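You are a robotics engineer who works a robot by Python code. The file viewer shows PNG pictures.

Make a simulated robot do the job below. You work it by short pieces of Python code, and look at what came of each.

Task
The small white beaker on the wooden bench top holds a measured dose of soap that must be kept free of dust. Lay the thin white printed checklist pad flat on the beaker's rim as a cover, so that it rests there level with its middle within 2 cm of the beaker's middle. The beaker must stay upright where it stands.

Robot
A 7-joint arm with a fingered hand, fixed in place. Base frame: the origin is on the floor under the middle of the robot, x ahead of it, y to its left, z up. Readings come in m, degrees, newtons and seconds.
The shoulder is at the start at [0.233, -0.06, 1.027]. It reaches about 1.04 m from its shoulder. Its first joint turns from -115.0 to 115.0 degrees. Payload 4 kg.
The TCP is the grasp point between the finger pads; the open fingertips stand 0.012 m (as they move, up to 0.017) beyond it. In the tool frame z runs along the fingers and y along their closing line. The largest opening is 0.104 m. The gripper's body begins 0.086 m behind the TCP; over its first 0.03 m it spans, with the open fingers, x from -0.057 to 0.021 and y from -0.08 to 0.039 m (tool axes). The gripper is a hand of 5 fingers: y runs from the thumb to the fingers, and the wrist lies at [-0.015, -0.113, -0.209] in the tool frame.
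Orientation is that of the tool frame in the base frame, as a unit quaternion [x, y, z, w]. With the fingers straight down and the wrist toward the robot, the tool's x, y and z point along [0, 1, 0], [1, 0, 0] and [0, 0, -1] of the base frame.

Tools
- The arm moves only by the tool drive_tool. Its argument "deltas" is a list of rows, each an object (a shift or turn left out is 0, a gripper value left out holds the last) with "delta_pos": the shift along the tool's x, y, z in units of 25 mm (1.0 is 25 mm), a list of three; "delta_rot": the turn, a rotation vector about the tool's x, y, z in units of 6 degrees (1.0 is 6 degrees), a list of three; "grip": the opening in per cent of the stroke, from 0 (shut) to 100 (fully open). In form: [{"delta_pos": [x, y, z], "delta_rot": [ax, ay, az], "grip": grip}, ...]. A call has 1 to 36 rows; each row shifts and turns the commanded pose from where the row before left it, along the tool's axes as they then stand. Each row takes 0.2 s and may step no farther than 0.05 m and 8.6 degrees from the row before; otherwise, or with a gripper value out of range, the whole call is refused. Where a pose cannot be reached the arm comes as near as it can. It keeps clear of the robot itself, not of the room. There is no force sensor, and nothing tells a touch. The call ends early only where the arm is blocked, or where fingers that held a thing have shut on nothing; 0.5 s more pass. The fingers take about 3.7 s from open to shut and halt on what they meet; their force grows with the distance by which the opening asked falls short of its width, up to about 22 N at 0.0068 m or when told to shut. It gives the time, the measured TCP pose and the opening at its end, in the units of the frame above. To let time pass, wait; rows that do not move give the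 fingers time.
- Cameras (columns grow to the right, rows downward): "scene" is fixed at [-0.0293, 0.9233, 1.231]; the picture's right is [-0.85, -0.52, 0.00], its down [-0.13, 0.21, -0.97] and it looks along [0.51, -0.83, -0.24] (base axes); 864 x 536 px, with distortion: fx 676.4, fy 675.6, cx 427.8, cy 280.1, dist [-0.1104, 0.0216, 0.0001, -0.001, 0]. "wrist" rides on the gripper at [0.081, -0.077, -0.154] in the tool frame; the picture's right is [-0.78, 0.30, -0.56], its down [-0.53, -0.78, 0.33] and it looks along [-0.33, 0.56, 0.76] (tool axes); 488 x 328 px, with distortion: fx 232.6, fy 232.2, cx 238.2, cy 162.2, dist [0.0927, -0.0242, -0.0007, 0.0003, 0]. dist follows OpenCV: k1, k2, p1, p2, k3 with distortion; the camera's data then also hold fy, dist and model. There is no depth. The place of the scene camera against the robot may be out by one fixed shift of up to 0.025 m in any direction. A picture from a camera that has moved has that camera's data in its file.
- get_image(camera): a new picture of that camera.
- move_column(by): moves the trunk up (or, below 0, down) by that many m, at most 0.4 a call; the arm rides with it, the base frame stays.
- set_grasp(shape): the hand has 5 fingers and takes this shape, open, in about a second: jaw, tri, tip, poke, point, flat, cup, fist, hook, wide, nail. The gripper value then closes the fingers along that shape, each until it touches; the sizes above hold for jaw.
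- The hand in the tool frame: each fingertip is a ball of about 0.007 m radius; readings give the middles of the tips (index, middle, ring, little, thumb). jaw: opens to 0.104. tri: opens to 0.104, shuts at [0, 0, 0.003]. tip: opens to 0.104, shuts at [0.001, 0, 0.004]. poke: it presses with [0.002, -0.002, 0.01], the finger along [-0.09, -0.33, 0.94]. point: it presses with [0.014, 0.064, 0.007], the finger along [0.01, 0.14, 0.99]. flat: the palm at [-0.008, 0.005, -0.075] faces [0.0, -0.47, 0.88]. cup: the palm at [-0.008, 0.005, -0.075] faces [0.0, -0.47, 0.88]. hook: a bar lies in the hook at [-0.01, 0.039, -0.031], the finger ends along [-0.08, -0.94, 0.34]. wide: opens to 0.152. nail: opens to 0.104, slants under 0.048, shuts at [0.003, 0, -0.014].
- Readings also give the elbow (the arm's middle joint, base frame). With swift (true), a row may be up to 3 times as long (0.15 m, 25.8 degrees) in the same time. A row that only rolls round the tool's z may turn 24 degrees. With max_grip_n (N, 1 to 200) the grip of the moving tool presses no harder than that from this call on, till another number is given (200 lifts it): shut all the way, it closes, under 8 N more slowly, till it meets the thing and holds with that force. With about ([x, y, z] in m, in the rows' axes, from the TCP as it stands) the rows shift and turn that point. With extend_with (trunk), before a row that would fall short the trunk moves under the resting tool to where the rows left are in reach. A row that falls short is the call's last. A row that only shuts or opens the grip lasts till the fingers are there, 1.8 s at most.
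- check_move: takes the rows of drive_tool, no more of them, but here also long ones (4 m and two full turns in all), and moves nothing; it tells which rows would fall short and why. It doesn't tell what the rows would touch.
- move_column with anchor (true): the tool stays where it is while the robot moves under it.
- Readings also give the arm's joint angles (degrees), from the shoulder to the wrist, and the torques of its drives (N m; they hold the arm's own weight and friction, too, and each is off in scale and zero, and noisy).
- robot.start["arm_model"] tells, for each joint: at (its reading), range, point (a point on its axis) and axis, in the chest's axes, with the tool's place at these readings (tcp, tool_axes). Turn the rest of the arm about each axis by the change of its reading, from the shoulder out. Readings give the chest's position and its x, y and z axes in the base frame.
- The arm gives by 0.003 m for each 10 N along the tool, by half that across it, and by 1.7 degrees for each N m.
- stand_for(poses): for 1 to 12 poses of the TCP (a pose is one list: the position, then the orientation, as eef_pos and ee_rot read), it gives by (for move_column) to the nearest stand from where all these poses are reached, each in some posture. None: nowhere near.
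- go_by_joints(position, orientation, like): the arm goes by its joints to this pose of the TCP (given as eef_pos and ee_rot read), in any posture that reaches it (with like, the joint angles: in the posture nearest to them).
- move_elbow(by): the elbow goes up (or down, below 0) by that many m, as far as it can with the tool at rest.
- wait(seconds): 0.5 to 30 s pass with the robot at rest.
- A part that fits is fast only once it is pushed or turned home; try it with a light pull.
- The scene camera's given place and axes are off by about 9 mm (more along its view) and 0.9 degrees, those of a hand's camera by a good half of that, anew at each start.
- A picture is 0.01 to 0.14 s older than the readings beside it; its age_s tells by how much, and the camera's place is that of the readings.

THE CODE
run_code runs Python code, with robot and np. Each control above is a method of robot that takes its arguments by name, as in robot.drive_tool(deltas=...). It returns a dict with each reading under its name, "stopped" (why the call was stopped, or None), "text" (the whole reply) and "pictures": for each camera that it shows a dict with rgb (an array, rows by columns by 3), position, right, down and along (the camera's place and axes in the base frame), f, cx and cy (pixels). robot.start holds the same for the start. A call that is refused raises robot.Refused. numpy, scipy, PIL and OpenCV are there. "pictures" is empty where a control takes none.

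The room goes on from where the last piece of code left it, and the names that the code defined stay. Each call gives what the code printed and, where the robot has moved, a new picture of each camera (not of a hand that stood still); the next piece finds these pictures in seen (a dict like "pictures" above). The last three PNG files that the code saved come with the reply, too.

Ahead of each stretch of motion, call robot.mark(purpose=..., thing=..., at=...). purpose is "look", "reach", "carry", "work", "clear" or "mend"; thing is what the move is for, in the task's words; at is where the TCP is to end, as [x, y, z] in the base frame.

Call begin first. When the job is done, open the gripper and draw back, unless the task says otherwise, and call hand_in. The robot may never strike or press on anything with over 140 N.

Request:
begin()

```text
The code runs in /workdir/runs/start0.
time_s: 0.0
eef_pos: [0.0853, 0.4159, 1.1273]
ee_rot: [0.707, 0.707, 0.0, 0.0]
grip_width: 0.1038
shape: jaw
fingertips: [[0.0062, 0.0576, 0.0033], [-0.0108, 0.0585, 0.0038], [-0.0276, 0.0588, -0.0004], [-0.0429, 0.0572, -0.019], [0.0003, -0.0592, 0.0024]]
joint angles: [-101.1, 18.1, 23.9, 91.9, -36.7, 94.9, 129.9]
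joint torques: [-2.29, -18.51, 3.52, -8.16, -0.78, 0.32, -0.11]
elbow: [0.183, 0.0986, 1.4193]
trunk travel left (down, up): [-0.562, 0.348]
chest position: [0.2345, 0.0013, 1.0256]
chest axes: [[1.0, 0.0, -0.0004], [0.0, 1.0, -0.0005], [0.0004, 0.0005, 1.0]]
at 0 s; pictures: scene, wrist
```

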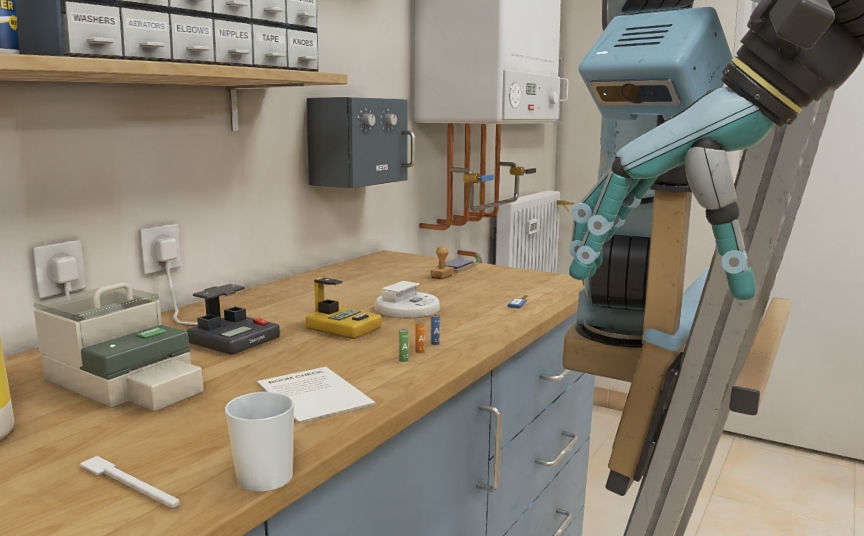

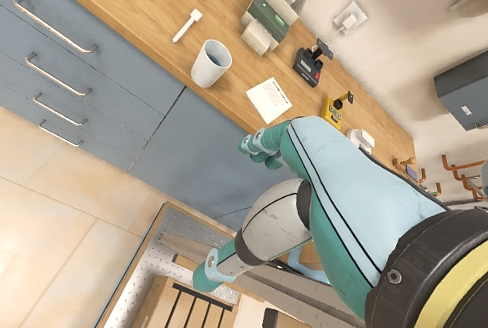

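```python
import numpy as np, cv2
from PIL import Image
s=robot.start
print(s.keys())
for k,v in s.items():
    if k not in('pictures',): print(k, v)
for c,p in s['pictures'].items():
    print(c,{k:v for k,v in p.items() if k!='rgb'})
P0=s['pictures']
im=P0['scene']['rgb']
Image.fromarray(im[340:510,200:420]).resize((1320,1020),Image.BICUBIC).save('a.png')
im=P0['wrist']['rgb']
Image.fromarray(im[10:160,150:350]).resize((1200,900),Image.BICUBIC).save('b.png')
```

```text
dict_keys(['stopped', 'text', 'time_s', 'eef_pos', 'ee_rot', 'grip_width', 'shape', 'fingertips', 'joint angles', 'joint torques', 'elbow', 'trunk travel left (down, up)', 'chest position', 'chest axes', 'pictures', 'arm_model'])
stopped None
text time_s: 0.0
eef_pos: [0.0853, 0.4159, 1.1273]
ee_rot: [0.707, 0.707, 0.0, 0.0]
grip_width: 0.1038
shape: jaw
fingertips: [[0.0062, 0.0576, 0.0033], [-0.0108, 0.0585, 0.0038], [-0.0276, 0.0588, -0.0004], [-0.0429, 0.0572, -0.019], [0.0003, -0.0592, 0.0024]]
joint angles: [-101.1, 18.1, 23.9, 91.9, -36.7, 94.9, 129.9]
joint torques: [-2.29, -18.51, 3.52, -8.16, -0.78, 0.32, -0.11]
elbow: [0.183, 0.0986, 1.4193]
trunk travel left (down, up): [-0.562, 0.348]
chest position: [0.2345, 0.0013, 1.0256]
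chest axes: [[1.0, 0.0, -0.0004], [0.0, 1.0, -0.0005], [0.0004, 0.0005, 1.0]]
time_s 0.0
eef_pos [0.0853, 0.4159, 1.1273]
ee_rot [0.707, 0.707, 0.0, 0.0]
grip_width 0.1038
shape jaw
fingertips [[0.0062, 0.0576, 0.0033], [-0.0108, 0.0585, 0.0038], [-0.0276, 0.0588, -0.0004], [-0.0429, 0.0572, -0.019], [0.0003, -0.0592, 0.0024]]
joint angles [-101.1, 18.1, 23.9, 91.9, -36.7, 94.9, 129.9]
joint torques [-2.29, -18.51, 3.52, -8.16, -0.78, 0.32, -0.11]
elbow [0.183, 0.0986, 1.4193]
trunk travel left (down, up) [-0.562, 0.348]
chest position [0.2345, 0.0013, 1.0256]
chest axes [[1.0, 0.0, -0.0004], [0.0, 1.0, -0.0005], [0.0004, 0.0005, 1.0]]
arm_model {'at': [-101.09, 18.11, 23.87, 91.92, -36.71, 94.92, 129.92], 'range': [[-112.0, 112.0], [-18.0, 155.0], [-147.0, 147.0], [2.0, 147.0], [-164.0, 164.0], [-115.0, 115.0], [-172.0, 172.0]], 'point': [[-0.0004, -0.0605, -0.0996], [-0.0004, -0.0605, 0.0004], [-0.0081, -0.0218, 0.1213], [-0.0485, 0.0996, 0.3921], [-0.1193, 0.2048, 0.3918], [-0.2629, 0.4003, 0.3111], [-0.2208, 0.4004, 0.2552]], 'axis': [[0.0004, 0.0005, -1.0], [-0.9813, -0.1924, -0.0005], [-0.0602, 0.3045, 0.9506], [-0.8235, -0.5534, 0.1251], [-0.5618, 0.7646, -0.3157], [-0.6129, -0.6411, -0.4619], [0.6018, 0.0002, -0.7987]], 'slides': [False, False, False, False, False, False, False], 'tcp': [-0.1495, 0.4154, 0.1018], 'tool_axes': [[0.0005, 1.0, 0.0006], [1.0, -0.0005, -0.0001], [-0.0001, 0.0006, -1.0]]}
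scene {'position': array([-0.0293,  0.9233,  1.231 ]), 'right': array([-0.8516, -0.5243,  0.    ]), 'down': array([-0.1268,  0.2059, -0.9703]), 'along': array([ 0.5087, -0.8263, -0.2418]), 'f': 676.4, 'cx': 427.8, 'cy': 280.1, 'fy': 675.6, 'dist': array([-1.104e-01,  2.160e-02,  1.000e-04, -1.000e-03,  0.000e+00]), 'model': 'radial', 'age_s': 0.09}
wrist {'position': array([0.0082, 0.4968, 1.281 ]), 'right': array([ 0.2945, -0.7764,  0.5573]), 'down': array([-0.7773, -0.5338, -0.333 ]), 'along': array([ 0.556 , -0.3351, -0.7606]), 'f': 232.6, 'cx': 238.2, 'cy': 162.2, 'fy': 232.2, 'dist': array([ 0.0927, -0.0242, -0.0007,  0.0003,  0.    ]), 'model': 'radial', 'age_s': 0.039}
at 0 s; pictures: a.png, b.png
```

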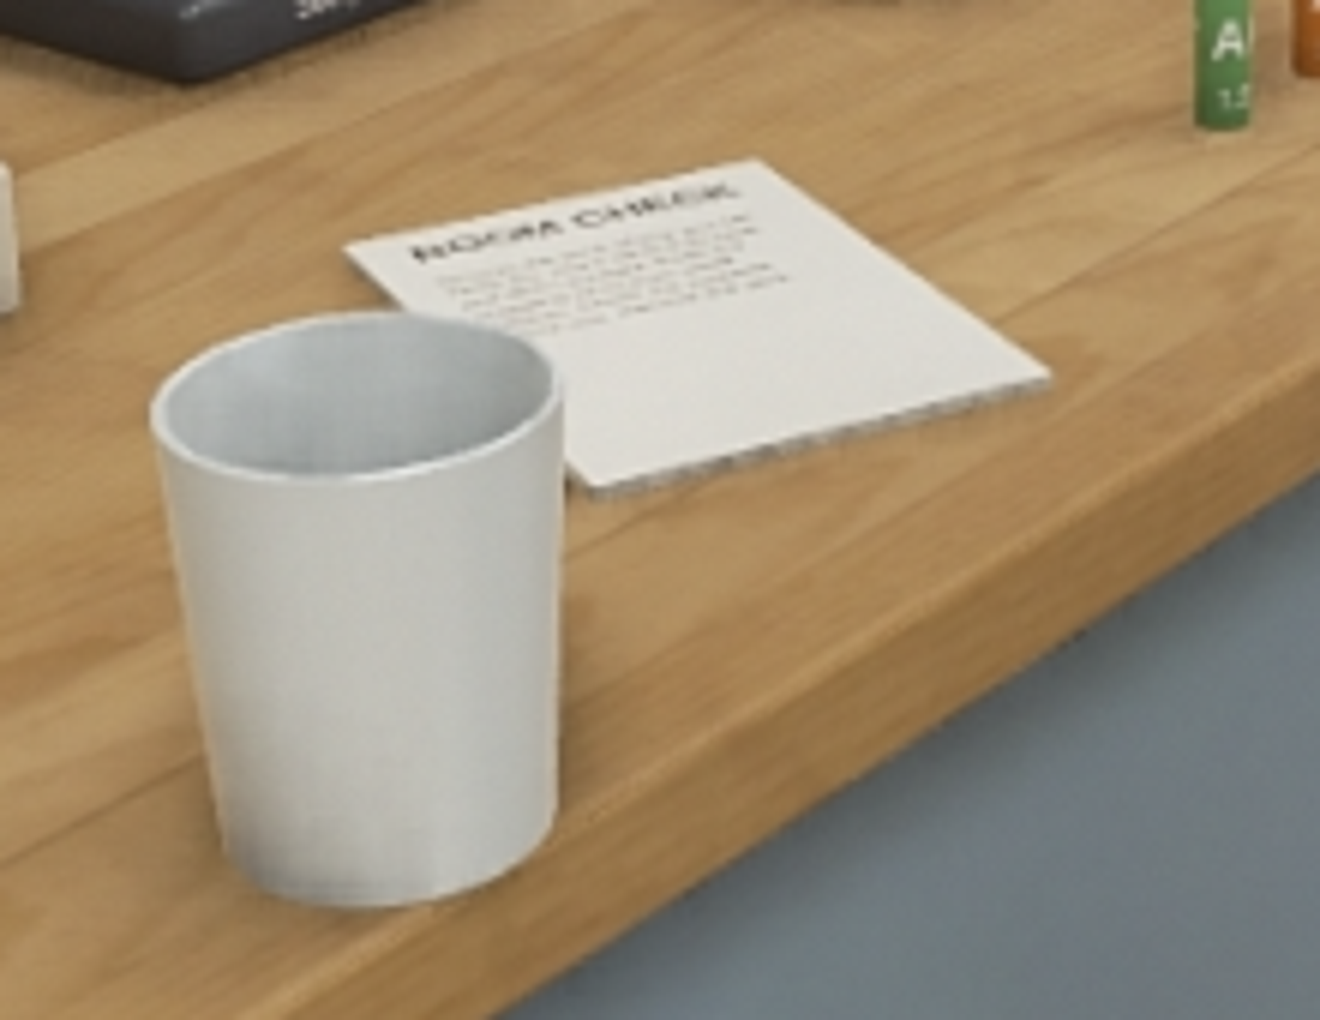

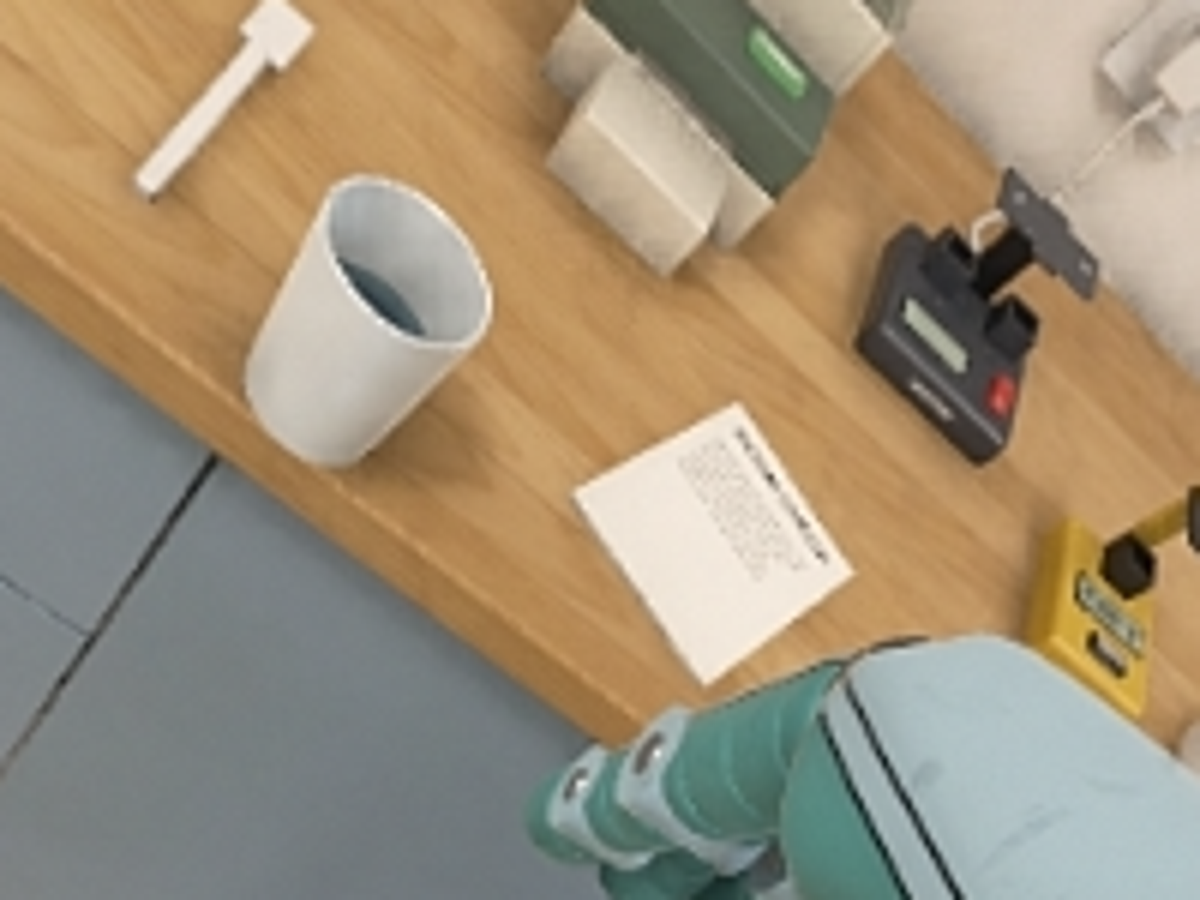

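```python
from scipy.spatial.transform import Rotation as Rot
from scipy.optimize import least_squares
np.set_printoptions(precision=4,suppress=True)
def Kof(p): return np.array([[p['f'],0,p['cx']],[0,p['fy'],p['cy']],[0,0,1.]])
def Rc(p): return np.array([p['right'],p['down'],p['along']]).T
def ray(p,uv):
    n=cv2.undistortPointsIter(np.array([[uv]],float),Kof(p),np.array(p['dist']),None,None,(3,50,1e-9))[0,0]
    d=Rc(p)@np.array([n[0],n[1],1]); return np.array(p['position']),d/np.linalg.norm(d)
def proj(p,X):
    X=np.atleast_2d(X).astype(float); Xc=(X-p['position'])@Rc(p)
    return cv2.projectPoints(Xc,np.zeros(3),np.zeros(3),Kof(p),np.array(p['dist']))[0][:,0]
def tri(rs):
    A=np.zeros((3,3));b=np.zeros(3)
    for o,d in rs:
        M=np.eye(3)-np.outer(d,d);A+=M;b+=M@o
    X=np.linalg.solve(A,b)
    return X,[np.linalg.norm(np.cross(X-o,d)) for o,d in rs]
def onz(p,uv,z):
    o,d=ray(p,uv);return o+d*(z-o[2])/d[2]
def cr(x0,y0,k): return lambda x,y:(x0+(x+.5)/k-.5,y0+(y+.5)/k-.5)
cs=cr(200,340,6);cw=cr(150,10,6)
S=[cs(345,247),cs(755,160),cs(1052,373),cs(592,487)]
W=[cw(737,403),cw(853,572),cw(705,684),cw(574,493)]
C=[]
for a,b in zip(S,W):
    X,e=tri([ray(P0['scene'],a),ray(P0['wrist'],b)]);C.append(X);print(X,e)
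C=np.array(C);print(np.linalg.norm(C-np.roll(C,-1,0),axis=1))
print('rim',tri([ray(P0['scene'],cs(357,397)),ray(P0['wrist'],cw(408,261))]))
print('spoon end',tri([ray(P0['scene'],(176,501)),ray(P0['wrist'],cw(146,185))]))
Image.fromarray(P0['scene']['rgb']).resize((1728,1072),Image.BICUBIC).save('a.png')
Image.fromarray(P0['wrist']['rgb']).resize((1464,984),Image.BICUBIC).save('b.png')
```

```text
[0.6224 0.3175 0.8821] [np.float64(0.00769955845502092), np.float64(0.007699558455020978)]
[0.579  0.2254 0.8828] [np.float64(0.008566522186517165), np.float64(0.008566522186517172)]
[0.4502 0.283  0.8795] [np.float64(0.008526823249333055), np.float64(0.008526823249333002)]
[0.4976 0.3735 0.8769] [np.float64(0.007506384872136789), np.float64(0.007506384872136539)]
[0.1018 0.1411 0.1021 0.1369]
rim (array([0.4426, 0.4854, 0.9524]), [np.float64(0.006511022752347693), np.float64(0.006511022752347768)])
spoon end (array([0.4721, 0.5741, 0.8792]), [np.float64(0.006339414183987658), np.float64(0.006339414183987727)])
at 0 s; pictures: a.png, b.png
```

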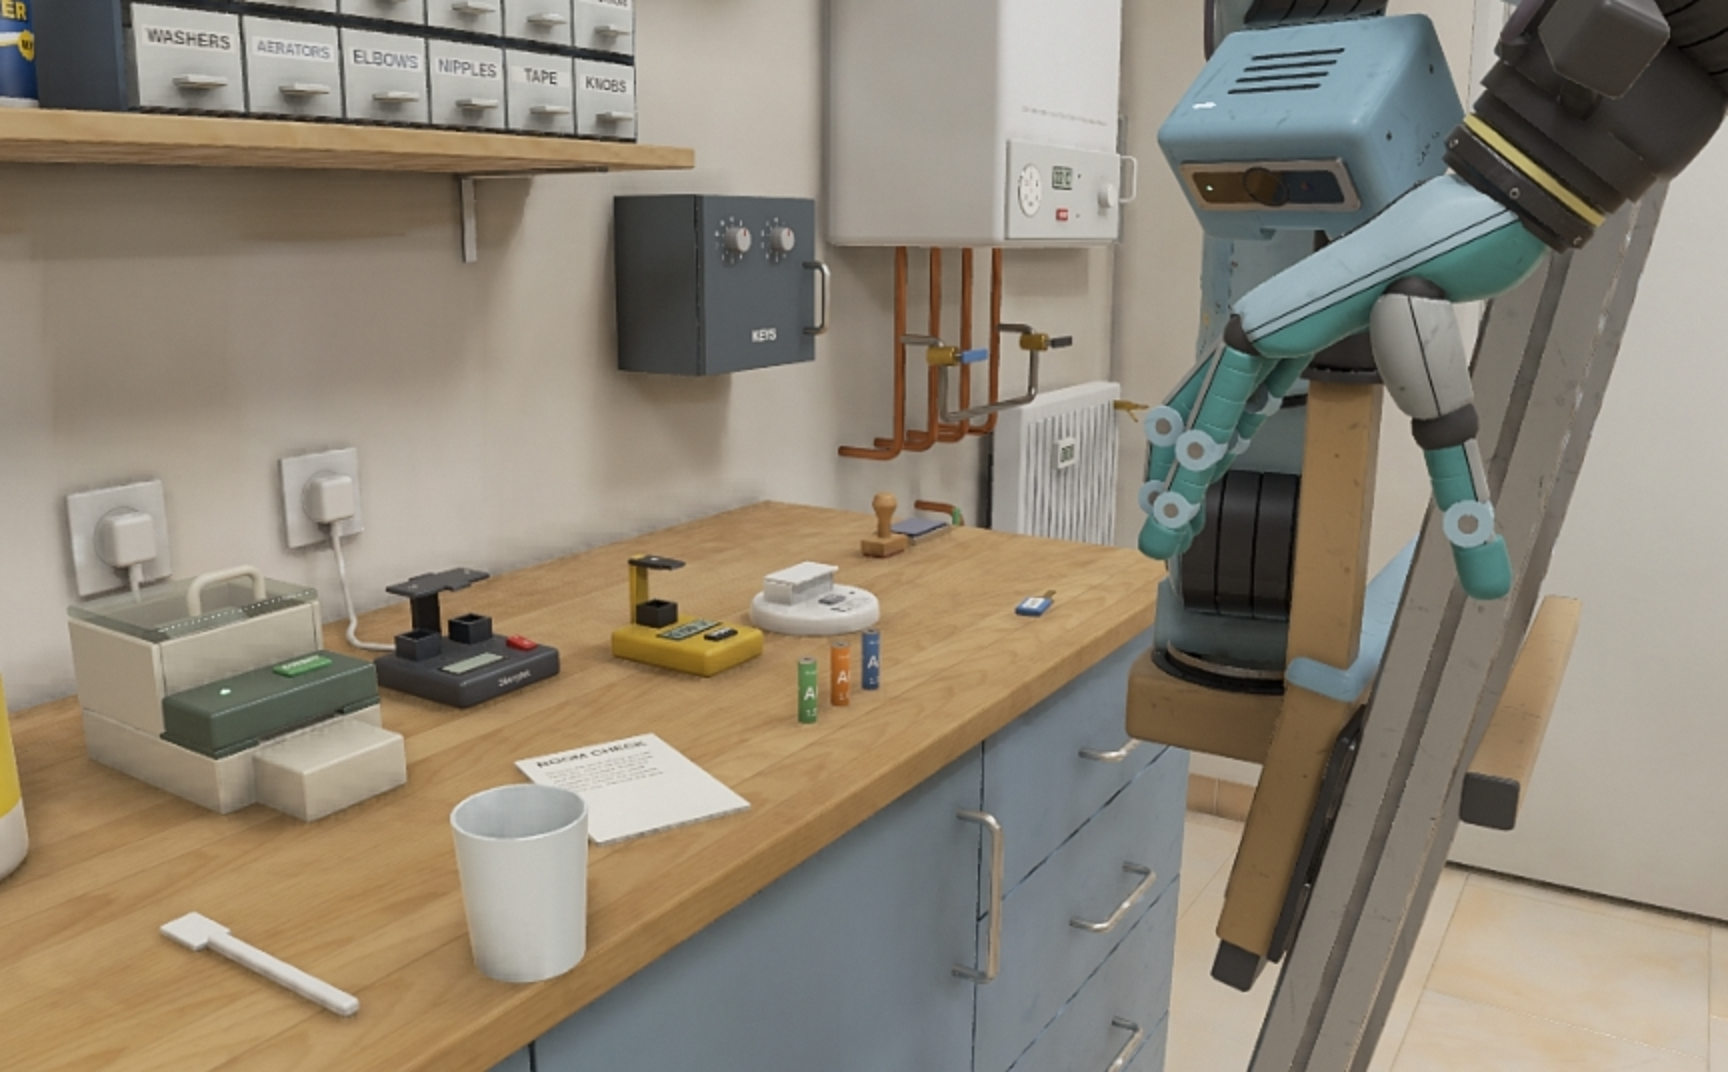

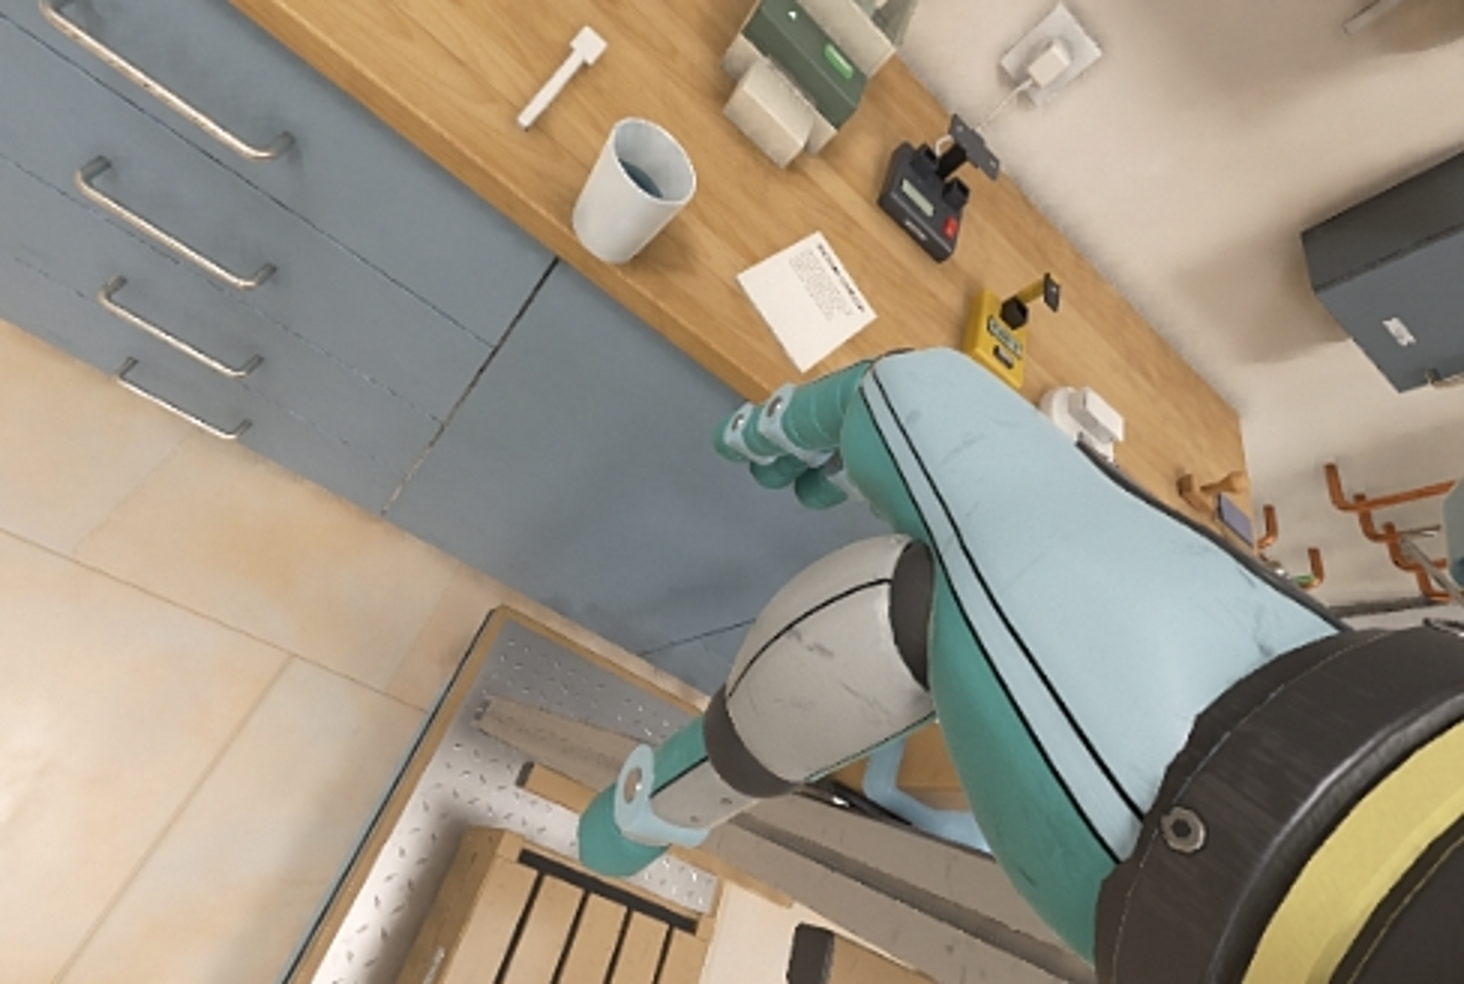

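```python
def pose(r): return np.array(r['eef_pos'],float),Rot.from_quat(r['ee_rot'])
def tipsW(r):
    p,R=pose(r); return p+R.apply(np.array(r['fingertips']))
def crop(p,box,k,name,pts=None,circ=None):
    x0,y0,x1,y1=box
    im=np.array(Image.fromarray(p['rgb'][y0:y1,x0:x1]).resize(((x1-x0)*k,(y1-y0)*k),Image.BICUBIC))
    if pts is not None:
        for i,(u,v) in enumerate(pts):
            c=(int(round((u-x0+.5)*k-.5)),int(round((v-y0+.5)*k-.5)))
            cv2.circle(im,c,2,(255,0,0),-1)
            if circ is not None: cv2.circle(im,c,int(circ[i]*k),(255,0,0),1)
    Image.fromarray(im).save(name)
T=tipsW(s)
for c,box,k,n in(('scene',(550,190,770,320),6,'a.png'),('wrist',(180,110,320,300),6,'b.png')):
    p=P0[c];d=(T-p['position'])@p['along']
    crop(p,box,k,n,proj(p,T),0.007*p['f']/d)
for z in(0.86,0.87,0.88):
    print(z,[onz(P0['scene'],cs(*q),z) for q in((260,1015),(800,680),(1315,362))],[onz(P0['wrist'],cw(*q),z) for q in((10,225),(400,532),(640,720))])
```

```text
0.86 [array([0.4223, 0.5317, 0.86  ]), array([0.4202, 0.3965, 0.86  ]), array([0.4161, 0.2227, 0.86  ])] [array([0.4398, 0.6033, 0.86  ]), array([0.4403, 0.4288, 0.86  ]), array([0.4398, 0.2957, 0.86  ])]
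0.87 [array([0.4101, 0.5423, 0.87  ]), array([0.4081, 0.4107, 0.87  ]), array([0.4041, 0.2416, 0.87  ])] [array([0.4295, 0.6008, 0.87  ]), array([0.43  , 0.4304, 0.87  ]), array([0.4295, 0.3005, 0.87  ])]
0.88 [array([0.398 , 0.5528, 0.88  ]), array([0.396 , 0.4249, 0.88  ]), array([0.392 , 0.2605, 0.88  ])] [array([0.4192, 0.5983, 0.88  ]), array([0.4197, 0.432 , 0.88  ]), array([0.4193, 0.3053, 0.88  ])]
at 0 s; pictures: a.png, b.png
```

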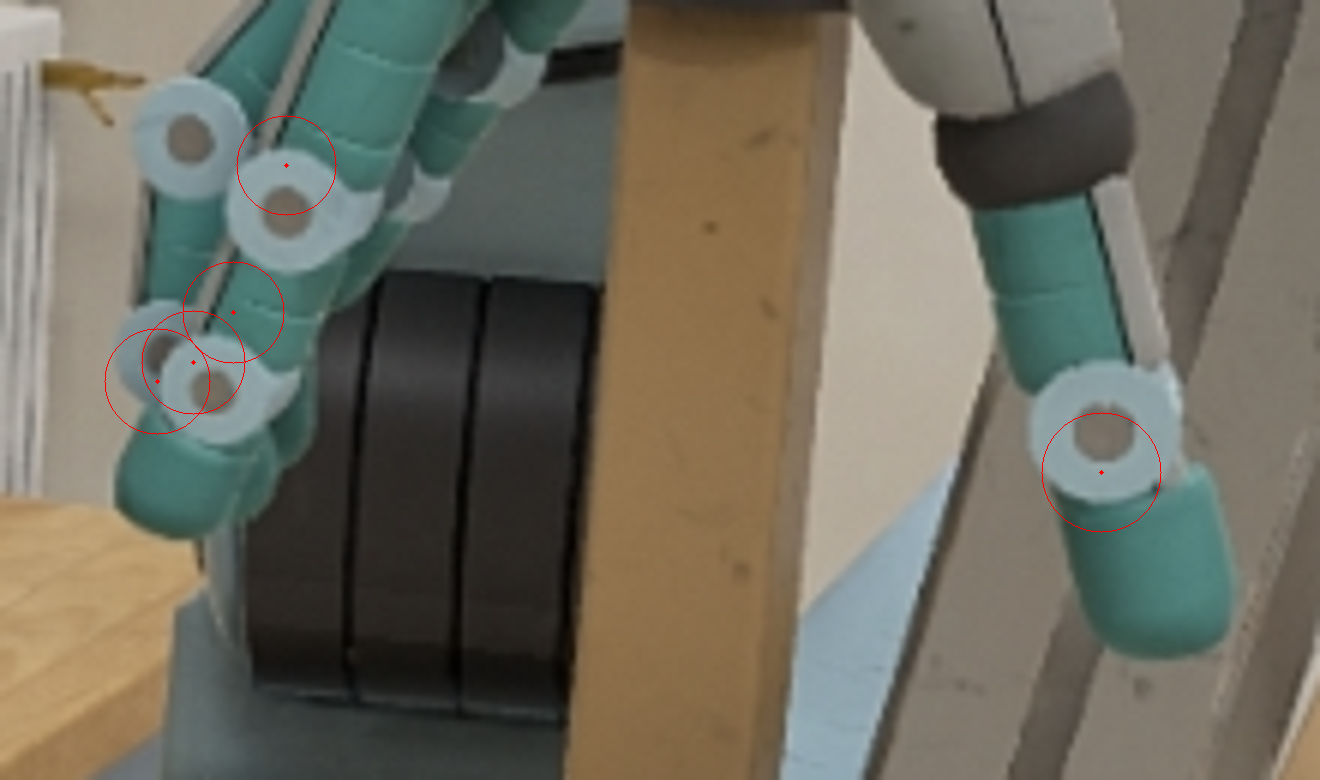

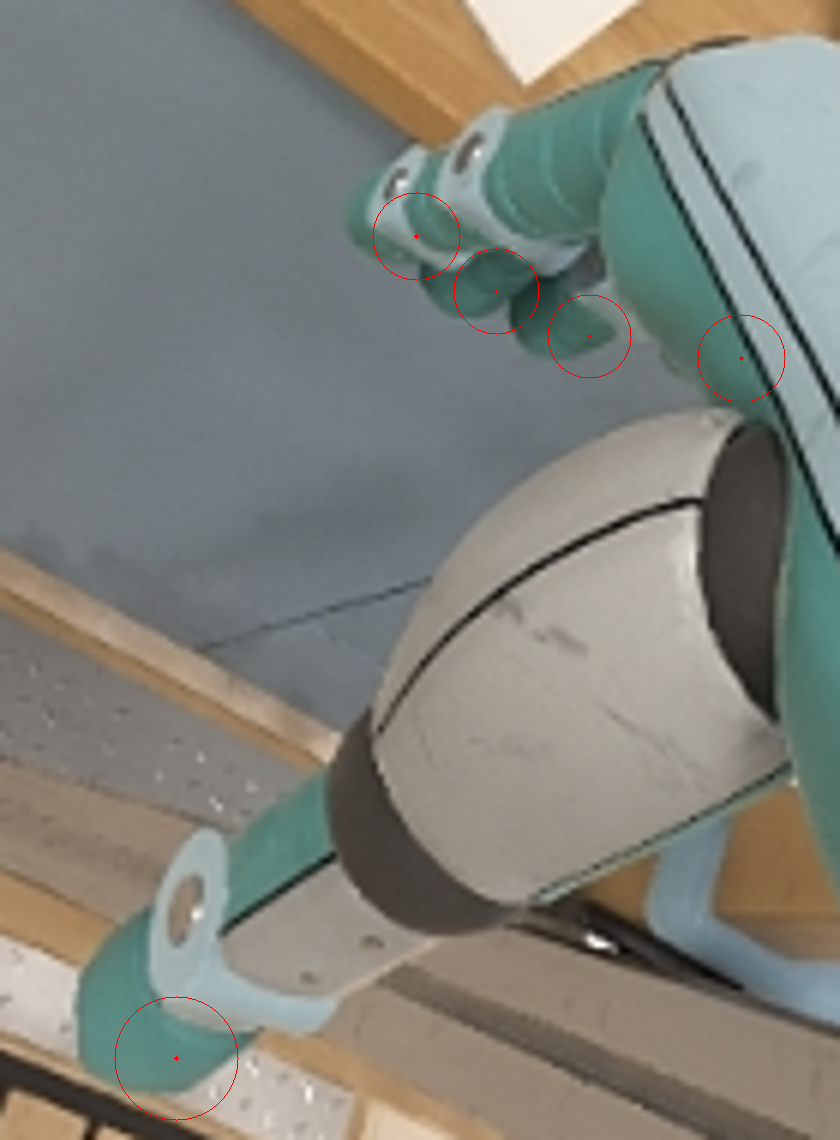

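```python
views={'s0':(P0['scene'],'scene',s),'w0':(P0['wrist'],'wrist',s)}
c2=cr(0,0,2);c3=cr(0,0,3)
obs=[]  # (view,name,uv,sigma)
for n,a,b in zip(('TL','TR','BR','BL'),S,W): obs+=[('s0',n,a,.5),('w0',n,b,.5)]
obs+=[('s0','red',c2(521,642),.8),('w0','red',cw(1001,395),.8),('s0','green',c2(302,664),.8),('w0','green',cw(778,62),.8),
('s0','lcd',c2(471,663),.7),('w0','lcd',cw(936,335),.7),('s0','keys',c2(764,335),1),('w0','keys',c3(1398,331),1),
('s0','stamp',c2(884,502),1),('w0','stamp',c3(1236,481),1.2),('s0','rim',cs(357,397),.8),('w0','rim',cw(408,261),.8)]
ca=cr(550,190,6);cb=cr(180,110,6)
tipobs=[('s0',0,ca(170,485),2),('s0',4,ca(1155,592),2.5),('w0',0,cb(388,215),1.5),('w0',1,cb(463,272),1.5),('w0',2,cb(550,317),1.5),('w0',4,cb(140,1028),2)]
def corr(p,kind,r,x):
    q=dict(p);R=Rc(p)
    if kind=='scene':
        q['position']=p['position']+x[0:3];R=Rot.from_rotvec(x[3:6]).as_matrix()@R
    else:
        _,Rt=pose(r);q['position']=p['position']+Rt.apply(x[6:9]);R=Rot.from_rotvec(Rt.apply(x[9:12])).as_matrix()@R
    q['right'],q['down'],q['along']=R.T;return q
def BA(levels=(('TL','TR','BR','BL'),)):
    names=sorted({o[1] for o in obs})
    X0=[tri([ray(views[o[0]][0],o[2]) for o in obs if o[1]==n])[0] for n in names]
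    def res(x):
        cams={k:corr(*v,x) for k,v in views.items()};X=dict(zip(names,x[12:].reshape(-1,3)))
        r=[x[0:3]/.015,x[3:6]/np.radians(.6),x[6:9]/.0035,x[9:12]/np.radians(.35)]
        for v,n,uv,sg in obs: r.append((proj(cams[v],X[n])[0]-uv)/sg)
        for v,i,uv,sg in tipobs: r.append((proj(cams[v],tipsW(views[v][2])[i])[0]-uv)/sg)
        for L in levels:
            z=np.array([X[n][2] for n in L]);r.append((z-z.mean())/.0003)
        return np.concatenate(r)
    o=least_squares(res,np.r_[np.zeros(12),np.ravel(X0)],x_scale=.01)
    sd=np.sqrt(np.diag(np.linalg.inv(o.jac.T@o.jac)))
    X=dict(zip(names,o.x[12:].reshape(-1,3)))
    print('cost',o.cost,'scene',o.x[:3],np.degrees(o.x[3:6]),'wrist',o.x[6:9],np.degrees(o.x[9:12]))
    for i,n in enumerate(names):print(n,X[n],sd[12+3*i:15+3*i])
    rr=o.fun[12:12+2*(len(obs)+len(tipobs))].reshape(-1,2)
    for ob,e in zip(obs+tipobs,rr):
        if np.abs(e).max()>2:print('big',ob[:2],e)
    return o.x[:12],X
xc,X=BA()
sc=corr(*views['s0'],xc);wc=corr(*views['w0'],xc)
z=X['TL'][2]-.003
print([onz(sc,cs(*q),z) for q in((260,1015),(800,680),(1315,362))],[onz(wc,cw(*q),z) for q in((10,225),(400,532),(640,720))])
print('batteries',[onz(sc,c2(*q),z) for q in((807,720),(840,702),(871,686))])
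def RA(x,y,z): return Rot.from_matrix(np.array([x,y,z],float).T)
Rdown=RA([0,1,0],[1,0,0],[0,0,-1]);Rup=RA([0,-1,0],[0,0,-1],[1,0,0]);Rtd=RA([0,1,0],[0,0,1],[1,0,0])
Rz=lambda a:Rot.from_euler('z',a,degrees=True)
for nm,R in(('thumb up',Rup),('thumb down',Rtd)):
    for yaw in(0,-24):
        q=list((Rz(yaw)*R).as_quat())
        print(nm,yaw,robot.stand_for(poses=[[.39,.32,.89]+q,[.33,.32,.89]+q,[.39,.49,.99]+q,[.30,.49,.99]+q])['text'])
```

```text
cost 5.383983578859016 scene [ 0.0024 -0.0174  0.0097] [ 0.0119 -0.1985  0.708 ] wrist [-0.0039 -0.0009 -0.0027] [ 0.0941 -0.0967  0.3803]
BL [0.4966 0.3684 0.8873] [0.0083 0.0039 0.0062]
BR [0.4523 0.2759 0.8874] [0.0076 0.0051 0.0062]
TL [0.629  0.3077 0.8874] [0.0109 0.0048 0.0062]
TR [0.5864 0.2147 0.8874] [0.0103 0.0061 0.0062]
green [0.7506 0.382  0.9569] [0.0151 0.0053 0.0063]
keys [ 0.9063 -0.3688  1.1203] [0.0353 0.0378 0.0073]
lcd [0.77   0.2171 0.9089] [0.0166 0.0086 0.0076]
red [0.7662 0.1661 0.9133] [0.0172 0.0102 0.0079]
rim [0.4412 0.4789 0.9622] [0.0071 0.0027 0.0047]
stamp [ 0.7333 -0.3513  0.9442] [0.0276 0.0359 0.0119]
[array([0.4144, 0.5338, 0.8844]), array([0.414 , 0.4035, 0.8844]), array([0.412 , 0.236 , 0.8844])] [array([0.4157, 0.5903, 0.8844]), array([0.4153, 0.4251, 0.8844]), array([0.4143, 0.299 , 0.8844])]
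batteries [array([0.511 , 0.1261, 0.8844]), array([0.5116, 0.0802, 0.8844]), array([0.511 , 0.0357, 0.8844])]
thumb up 0 by: 0.2
thumb up -24 by: 0.0
thumb down 0 by: -0.3
thumb down -24 by: -0.3
at 0 s; pictures: scene, wrist
```

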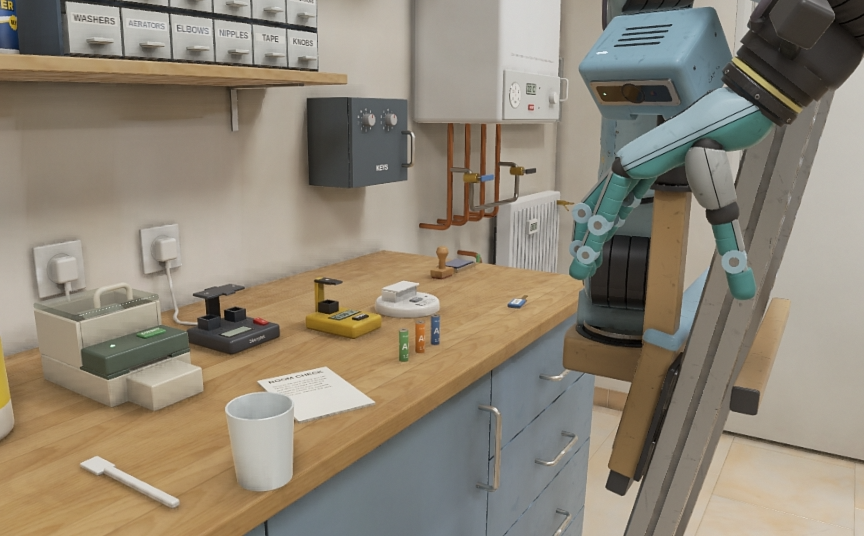

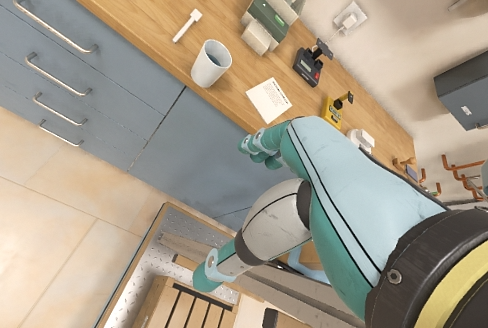

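```python
def row(p0,R0,p1,R1,g=None):
    d={'delta_pos':[float(v) for v in R0.inv().apply(np.array(p1)-p0)/.025],'delta_rot':[float(v) for v in np.degrees((R0.inv()*R1).as_rotvec())/6]}
    if g is not None:d['grip']=float(g)
    return d
def chk(p,R,wps):
    rows=[]
    for w in wps:
        rows.append(row(p,R,np.array(w[0]),w[1]));p,R=np.array(w[0]),w[1]
    return robot.check_move(deltas=rows)['text']
p0,R0=pose(s)
fl=np.array([0,.6018,.7987])
def roll(R,a): return R*Rot.from_rotvec(fl*np.radians(a))
for yaw in(-24,-15,-8):
    Rs=Rz(-24)*Rdown;Re=Rz(yaw)*Rdown;Rg=Rz(yaw)*Rup
    wps=[([.55,.287,.96],Rs),([.55,.287,.895],Rs),([.455,.31,.895],Re),([.43,.32,.97],Re),([.37,.33,.99],roll(Re,-90)),([.34,.35,.95],roll(Re,-170)),([.34,.35,.885],Rg),([.39,.335,.885],Rg),([.385,.335,1.0],Rg),([.39,.5,1.0],Rg),([.39,.5,.96],Rg),([.31,.53,.96],Rg)]
    print(yaw,chk(p0,R0,wps))
```

```text
-24 would fall short: row 1, 2, 3, 4, 5 (row 1: the arm would meet the robot's body; short by 0.451 m and 22.0 degrees; another posture of the arm reaches the last pose; with extend_with the robot looks for a place from which the rows are in reach)
fingertips at the last pose, as now bent (base frame): [[0.309, 0.523, 0.902], [0.317, 0.538, 0.901], [0.32, 0.556, 0.901], [0.309, 0.577, 0.903], [0.311, 0.529, 1.019]]
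-15 would fall short: row 1, 2, 3, 4, 5 (row 1: the arm would meet the robot's body; short by 0.451 m and 22.0 degrees; another posture of the arm reaches the last pose; with extend_with the robot looks for a place from which the rows are in reach)
fingertips at the last pose, as now bent (base frame): [[0.31, 0.524, 0.902], [0.316, 0.54, 0.901], [0.316, 0.557, 0.901], [0.302, 0.577, 0.903], [0.311, 0.53, 1.019]]
-8 would fall short: row 1, 2, 3, 4, 5, 6 (row 1: the arm would meet the robot's body; short by 0.451 m and 22.0 degrees; another posture of the arm reaches the last pose; with extend_with the robot looks for a place from which the rows are in reach)
fingertips at the last pose, as now bent (base frame): [[0.311, 0.524, 0.902], [0.314, 0.54, 0.901], [0.313, 0.558, 0.901], [0.296, 0.575, 0.903], [0.311, 0.53, 1.019]]
at 0 s; pictures: scene, wrist
```

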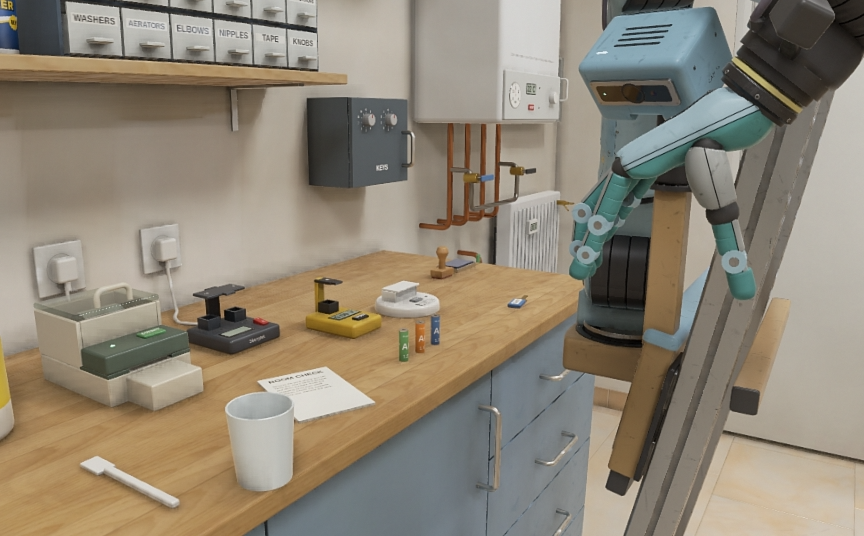

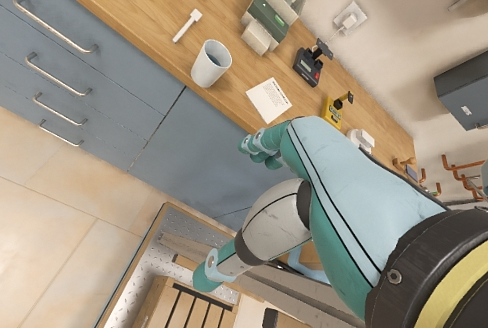

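```python
def short(t): return t.split('\n')[0]
for yaw in(30,15,0,-10,-24):
    for tgt in([.55,.287,.96],[.55,.42,1.127],[.3,.42,1.127],[.2,.5,1.05]):
        print(yaw,tgt,short(chk(p0,R0,[(tgt,Rz(yaw)*Rdown)])))
```

```text
30 [0.55, 0.287, 0.96] would fall short: row 1 (row 1: the arm would meet the robot's body; short by 0.484 m and 28.0 degrees; another posture of the arm reaches the last pose; with extend_with the robot looks for a place from which the rows are in reach)
30 [0.55, 0.42, 1.127] every row is in reach
30 [0.3, 0.42, 1.127] every row is in reach
30 [0.2, 0.5, 1.05] every row is in reach
15 [0.55, 0.287, 0.96] would fall short: row 1 (row 1: the arm would meet the robot's body; short by 0.484 m and 15.0 degrees; another posture of the arm reaches the last pose; with extend_with the robot looks for a place from which the rows are in reach)
15 [0.55, 0.42, 1.127] every row is in reach
15 [0.3, 0.42, 1.127] every row is in reach
15 [0.2, 0.5, 1.05] every row is in reach
0 [0.55, 0.287, 0.96] would fall short: row 1 (row 1: the arm would meet the robot's body; short by 0.464 m and 0.0 degrees; another posture of the arm reaches the last pose; with extend_with the robot looks for a place from which the rows are in reach)
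0 [0.55, 0.42, 1.127] every row is in reach
0 [0.3, 0.42, 1.127] every row is in reach
0 [0.2, 0.5, 1.05] every row is in reach
-10 [0.55, 0.287, 0.96] would fall short: row 1 (row 1: the arm would meet the robot's body; short by 0.464 m and 9.0 degrees; another posture of the arm reaches the last pose; with extend_with the robot looks for a place from which the rows are in reach)
-10 [0.55, 0.42, 1.127] every row is in reach
-10 [0.3, 0.42, 1.127] every row is in reach
-10 [0.2, 0.5, 1.05] every row is in reach
-24 [0.55, 0.287, 0.96] would fall short: row 1 (row 1: the arm would meet the robot's body; short by 0.451 m and 22.0 degrees; another posture of the arm reaches the last pose; with extend_with the robot looks for a place from which the rows are in reach)
-24 [0.55, 0.42, 1.127] every row is in reach
-24 [0.3, 0.42, 1.127] every row is in reach
-24 [0.2, 0.5, 1.05] every row is in reach
at 0 s; pictures: scene, wrist
```

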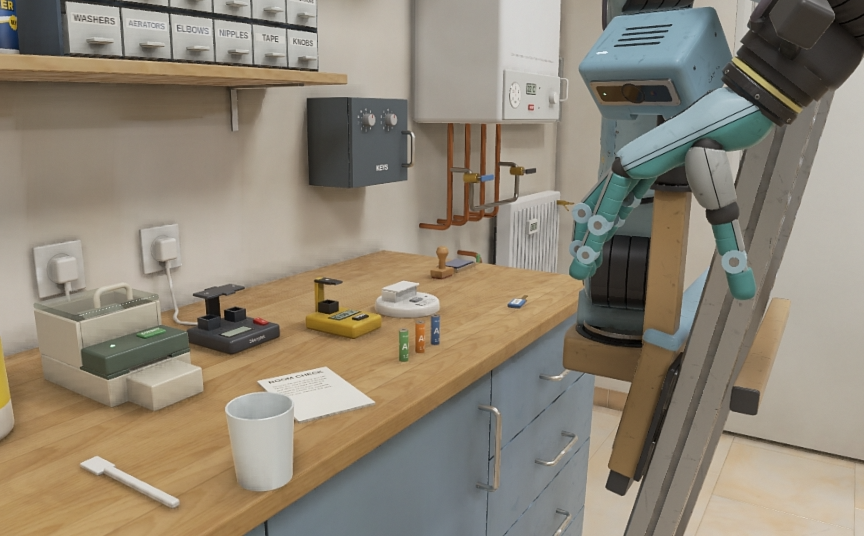

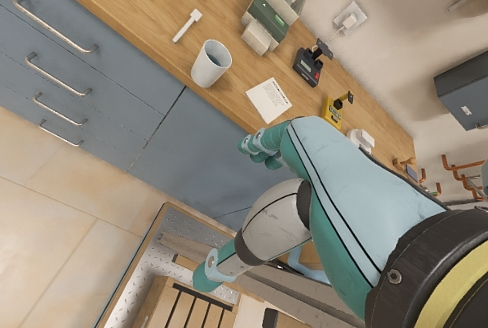

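```python
def sh(t):
    t=t.split('\n')[0]
    return 'ok' if t.startswith('every') else t[18:130]
for d in([0,-.2,0],[0,0,-.25],[.1,-.2,0],[.2,-.1,0],[.3,-.06,0],[.3,0,-.15],[.3,-.03,-.1]):
    print(d,sh(chk(p0,R0,[(p0+d,R0)])))
for yaw in(-35,-24,-15,-8,0):
    Rs=Rz(-24)*Rdown;Re=Rz(yaw)*Rdown;Rg=Rz(yaw)*Rup
    wps=[([.35,.41,1.08],Rz(-12)*Rdown),([.55,.287,.96],Rs),([.55,.287,.895],Rs),([.455,.31,.895],Re),([.43,.32,.97],Re),([.37,.33,.99],roll(Re,-90)),([.34,.35,.95],roll(Re,-170)),([.34,.35,.885],Rg),([.39,.335,.885],Rg),([.385,.335,1.0],Rg),([.39,.5,1.0],Rg),([.39,.5,.96],Rg),([.31,.53,.96],Rg)]
    print(yaw,short(chk(p0,R0,wps)))
crop(P0['scene'],(540,0,864,536),2,'a.png')
```

```text
[0, -0.2, 0] row 1 (row 1: the arm would meet the robot's body; short by 0.138 m and 0.0 degrees; no clear posture reaches th
[0, 0, -0.25] row 1 (row 1: the arm would meet the robot's body; short by 0.228 m and 0.0 degrees; the last pose is in reach w
[0.1, -0.2, 0] row 1 (row 1: the arm would meet the robot's body; short by 0.165 m and 0.0 degrees; no clear posture reaches th
[0.2, -0.1, 0] row 1 (row 1: the arm would meet the robot's body; short by 0.175 m and 0.0 degrees; the last pose is in reach w
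[0.3, -0.06, 0] ok
[0.3, 0, -0.15] row 1 (row 1: the arm would meet the robot's body; short by 0.274 m and 0.0 degrees; another posture of the arm 
[0.3, -0.03, -0.1] row 1 (row 1: the arm would meet the robot's body; short by 0.25 m and 0.0 degrees; another posture of the arm r
-35 every row is in reach
-24 every row is in reach
-15 every row is in reach
-8 every row is in reach
0 every row is in reach
at 0 s; pictures: scene, wrist, a.png
```

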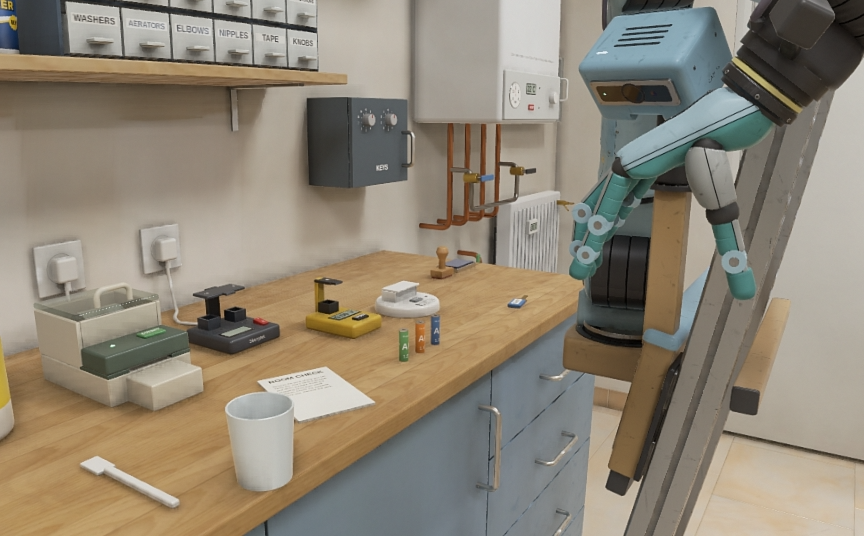

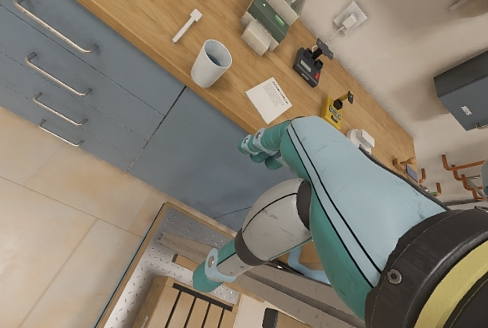

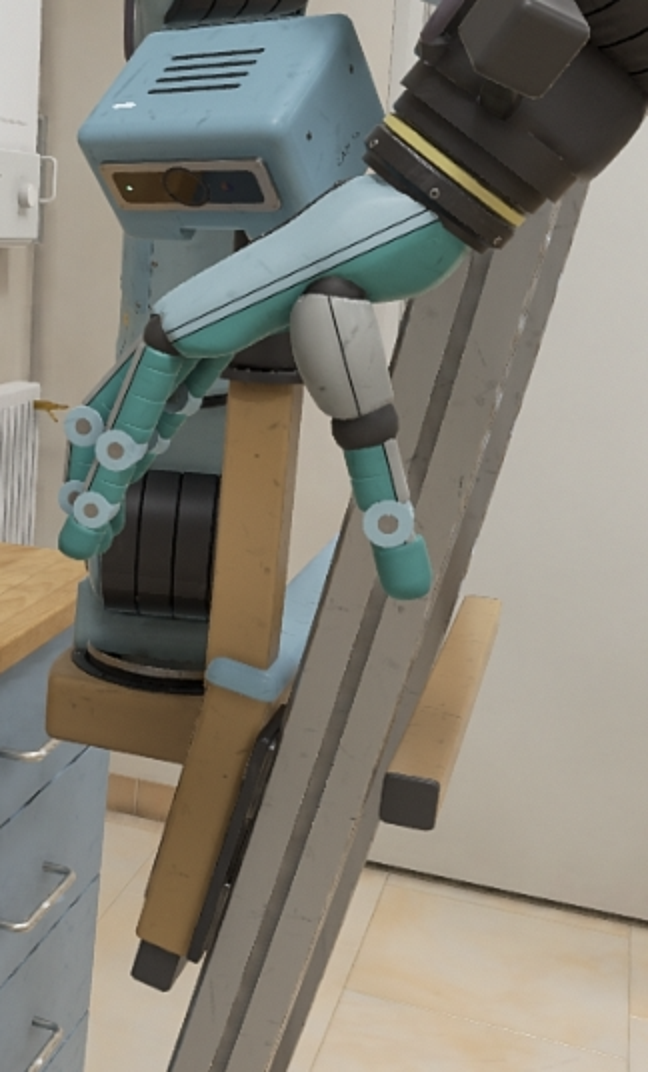

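```python
from scipy.interpolate import CubicSpline,PchipInterpolator
from scipy.spatial.transform import RotationSpline,Slerp
cmd={'p':p0.copy(),'R':R0,'g':100.}
def plan(wps,g=None,v=.035,w=6.5,gfrac=(0,1),ramp=3,start=None):
    st=start or cmd
    Ps=np.array([st['p']]+[np.array(a[0],float) for a in wps]);Rs=Rot.concatenate([st['R']]+[a[1] for a in wps])
    seg=[max(np.linalg.norm(Ps[i+1]-Ps[i])/v,np.degrees((Rs[i].inv()*Rs[i+1]).magnitude())/w,1e-3) for i in range(len(Ps)-1)]
    t=np.r_[0,np.cumsum(seg)]
    fp=PchipInterpolator(t,Ps);fr=Slerp(t,Rs)
    tt=np.linspace(0,t[-1],600);PP=fp(tt);RR=fr(tt)
    ds=np.maximum(np.linalg.norm(np.diff(PP,axis=0),axis=1)/v,np.degrees((RR[:-1].inv()*RR[1:]).magnitude())/w)+1e-9
    sl=np.r_[0,np.cumsum(ds)];n=1
    while True:
        i=np.arange(n);sp=np.minimum(1,np.minimum(i+1,n-i)/ramp)
        if sp.sum()>=sl[-1]:break
        n+=1
    ts=np.clip(np.interp(np.cumsum(sp)/sp.sum()*sl[-1],sl,tt),0,t[-1])
    rows=[];p,R=st['p'],st['R'];path=[]
    for k,u in enumerate(ts):
        gg=None
        if g is not None:
            f=np.clip(((k+1)/n-gfrac[0])/(gfrac[1]-gfrac[0]),0,1);gg=st['g']+(g-st['g'])*f
        p1,R1=fp(u),fr(u);rows.append(row(p,R,p1,R1,gg));p,R=p1,R1;path.append((p,R))
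    return rows,path
def show(r):
    p,R=pose(r)
    print('stopped',r['stopped'],'t',r['time_s'],'pos',p,'err',p-cmd['p'],'roterr',np.degrees((R*cmd['R'].inv()).as_rotvec()),'w',r['grip_width'])
    print('tips',r['fingertips']);print('q',r['joint angles'],'tau',r['joint torques'],'elbow',r['elbow'],'chest',r['chest position'])
def go(wps,g=None,extra={},**k):
    rows,path=plan(wps,g,**k)
    c=robot.check_move(deltas=rows)['text']
    if not c.startswith('every'): print('NOT MOVED',short(c));return None
    r=robot.drive_tool(deltas=rows,**extra)
    cmd['p'],cmd['R']=path[-1]
    if g is not None:cmd['g']=g
    print(len(rows),'rows');show(r);return r
def padpose(X,sfx=''):
    c=np.mean([X[k+sfx] for k in('TL','TR','BR','BL')],0);u=X['TL'+sfx]+X['TR'+sfx]-X['BL'+sfx]-X['BR'+sfx];u[2]=0;u/=np.linalg.norm(u)
    return c,u,np.degrees(np.arctan2(u[1],u[0]))
c,u,yaw=padpose(X);print(c,u,yaw)
Rs=Rz(-24)*Rdown
hov=c+u*.016;hov[2]=.955
robot.mark(purpose='reach',thing='checklist pad',at=[float(hov[0]),float(hov[1]),.902])
r1=go([([.33,.40,1.10],Rz(-11)*Rdown),([.51,.305,1.015],Rz(-22)*Rdown),(hov,Rs)],g=40,v=.04)
```

```text
[0.5411 0.2917 0.8874] [ 0.9093 -0.4161  0.    ] -24.58639317329118
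16 rows
stopped None t 4.5 pos [0.5521 0.2864 0.9574] err [-0.0035  0.0014  0.0024] roterr [ 0.1585 -0.0337  0.1726] w 0.0415
tips [[0.0062, 0.0269, 0.0031], [-0.011, 0.028, 0.0045], [-0.0267, 0.0276, 0.0004], [-0.0428, 0.0309, -0.0114], [-0.0001, -0.0294, 0.0028]]
q [-58.9, 15.7, 2.4, 123.1, -51.8, 50.8, 122.5] tau [-2.97, -17.3, 2.62, -6.44, -0.62, 0.17, -0.05] elbow [0.3105, 0.0707, 1.4228] chest [0.2349, 0.0012, 1.0251]
at 5 s; pictures: scene, wrist
```

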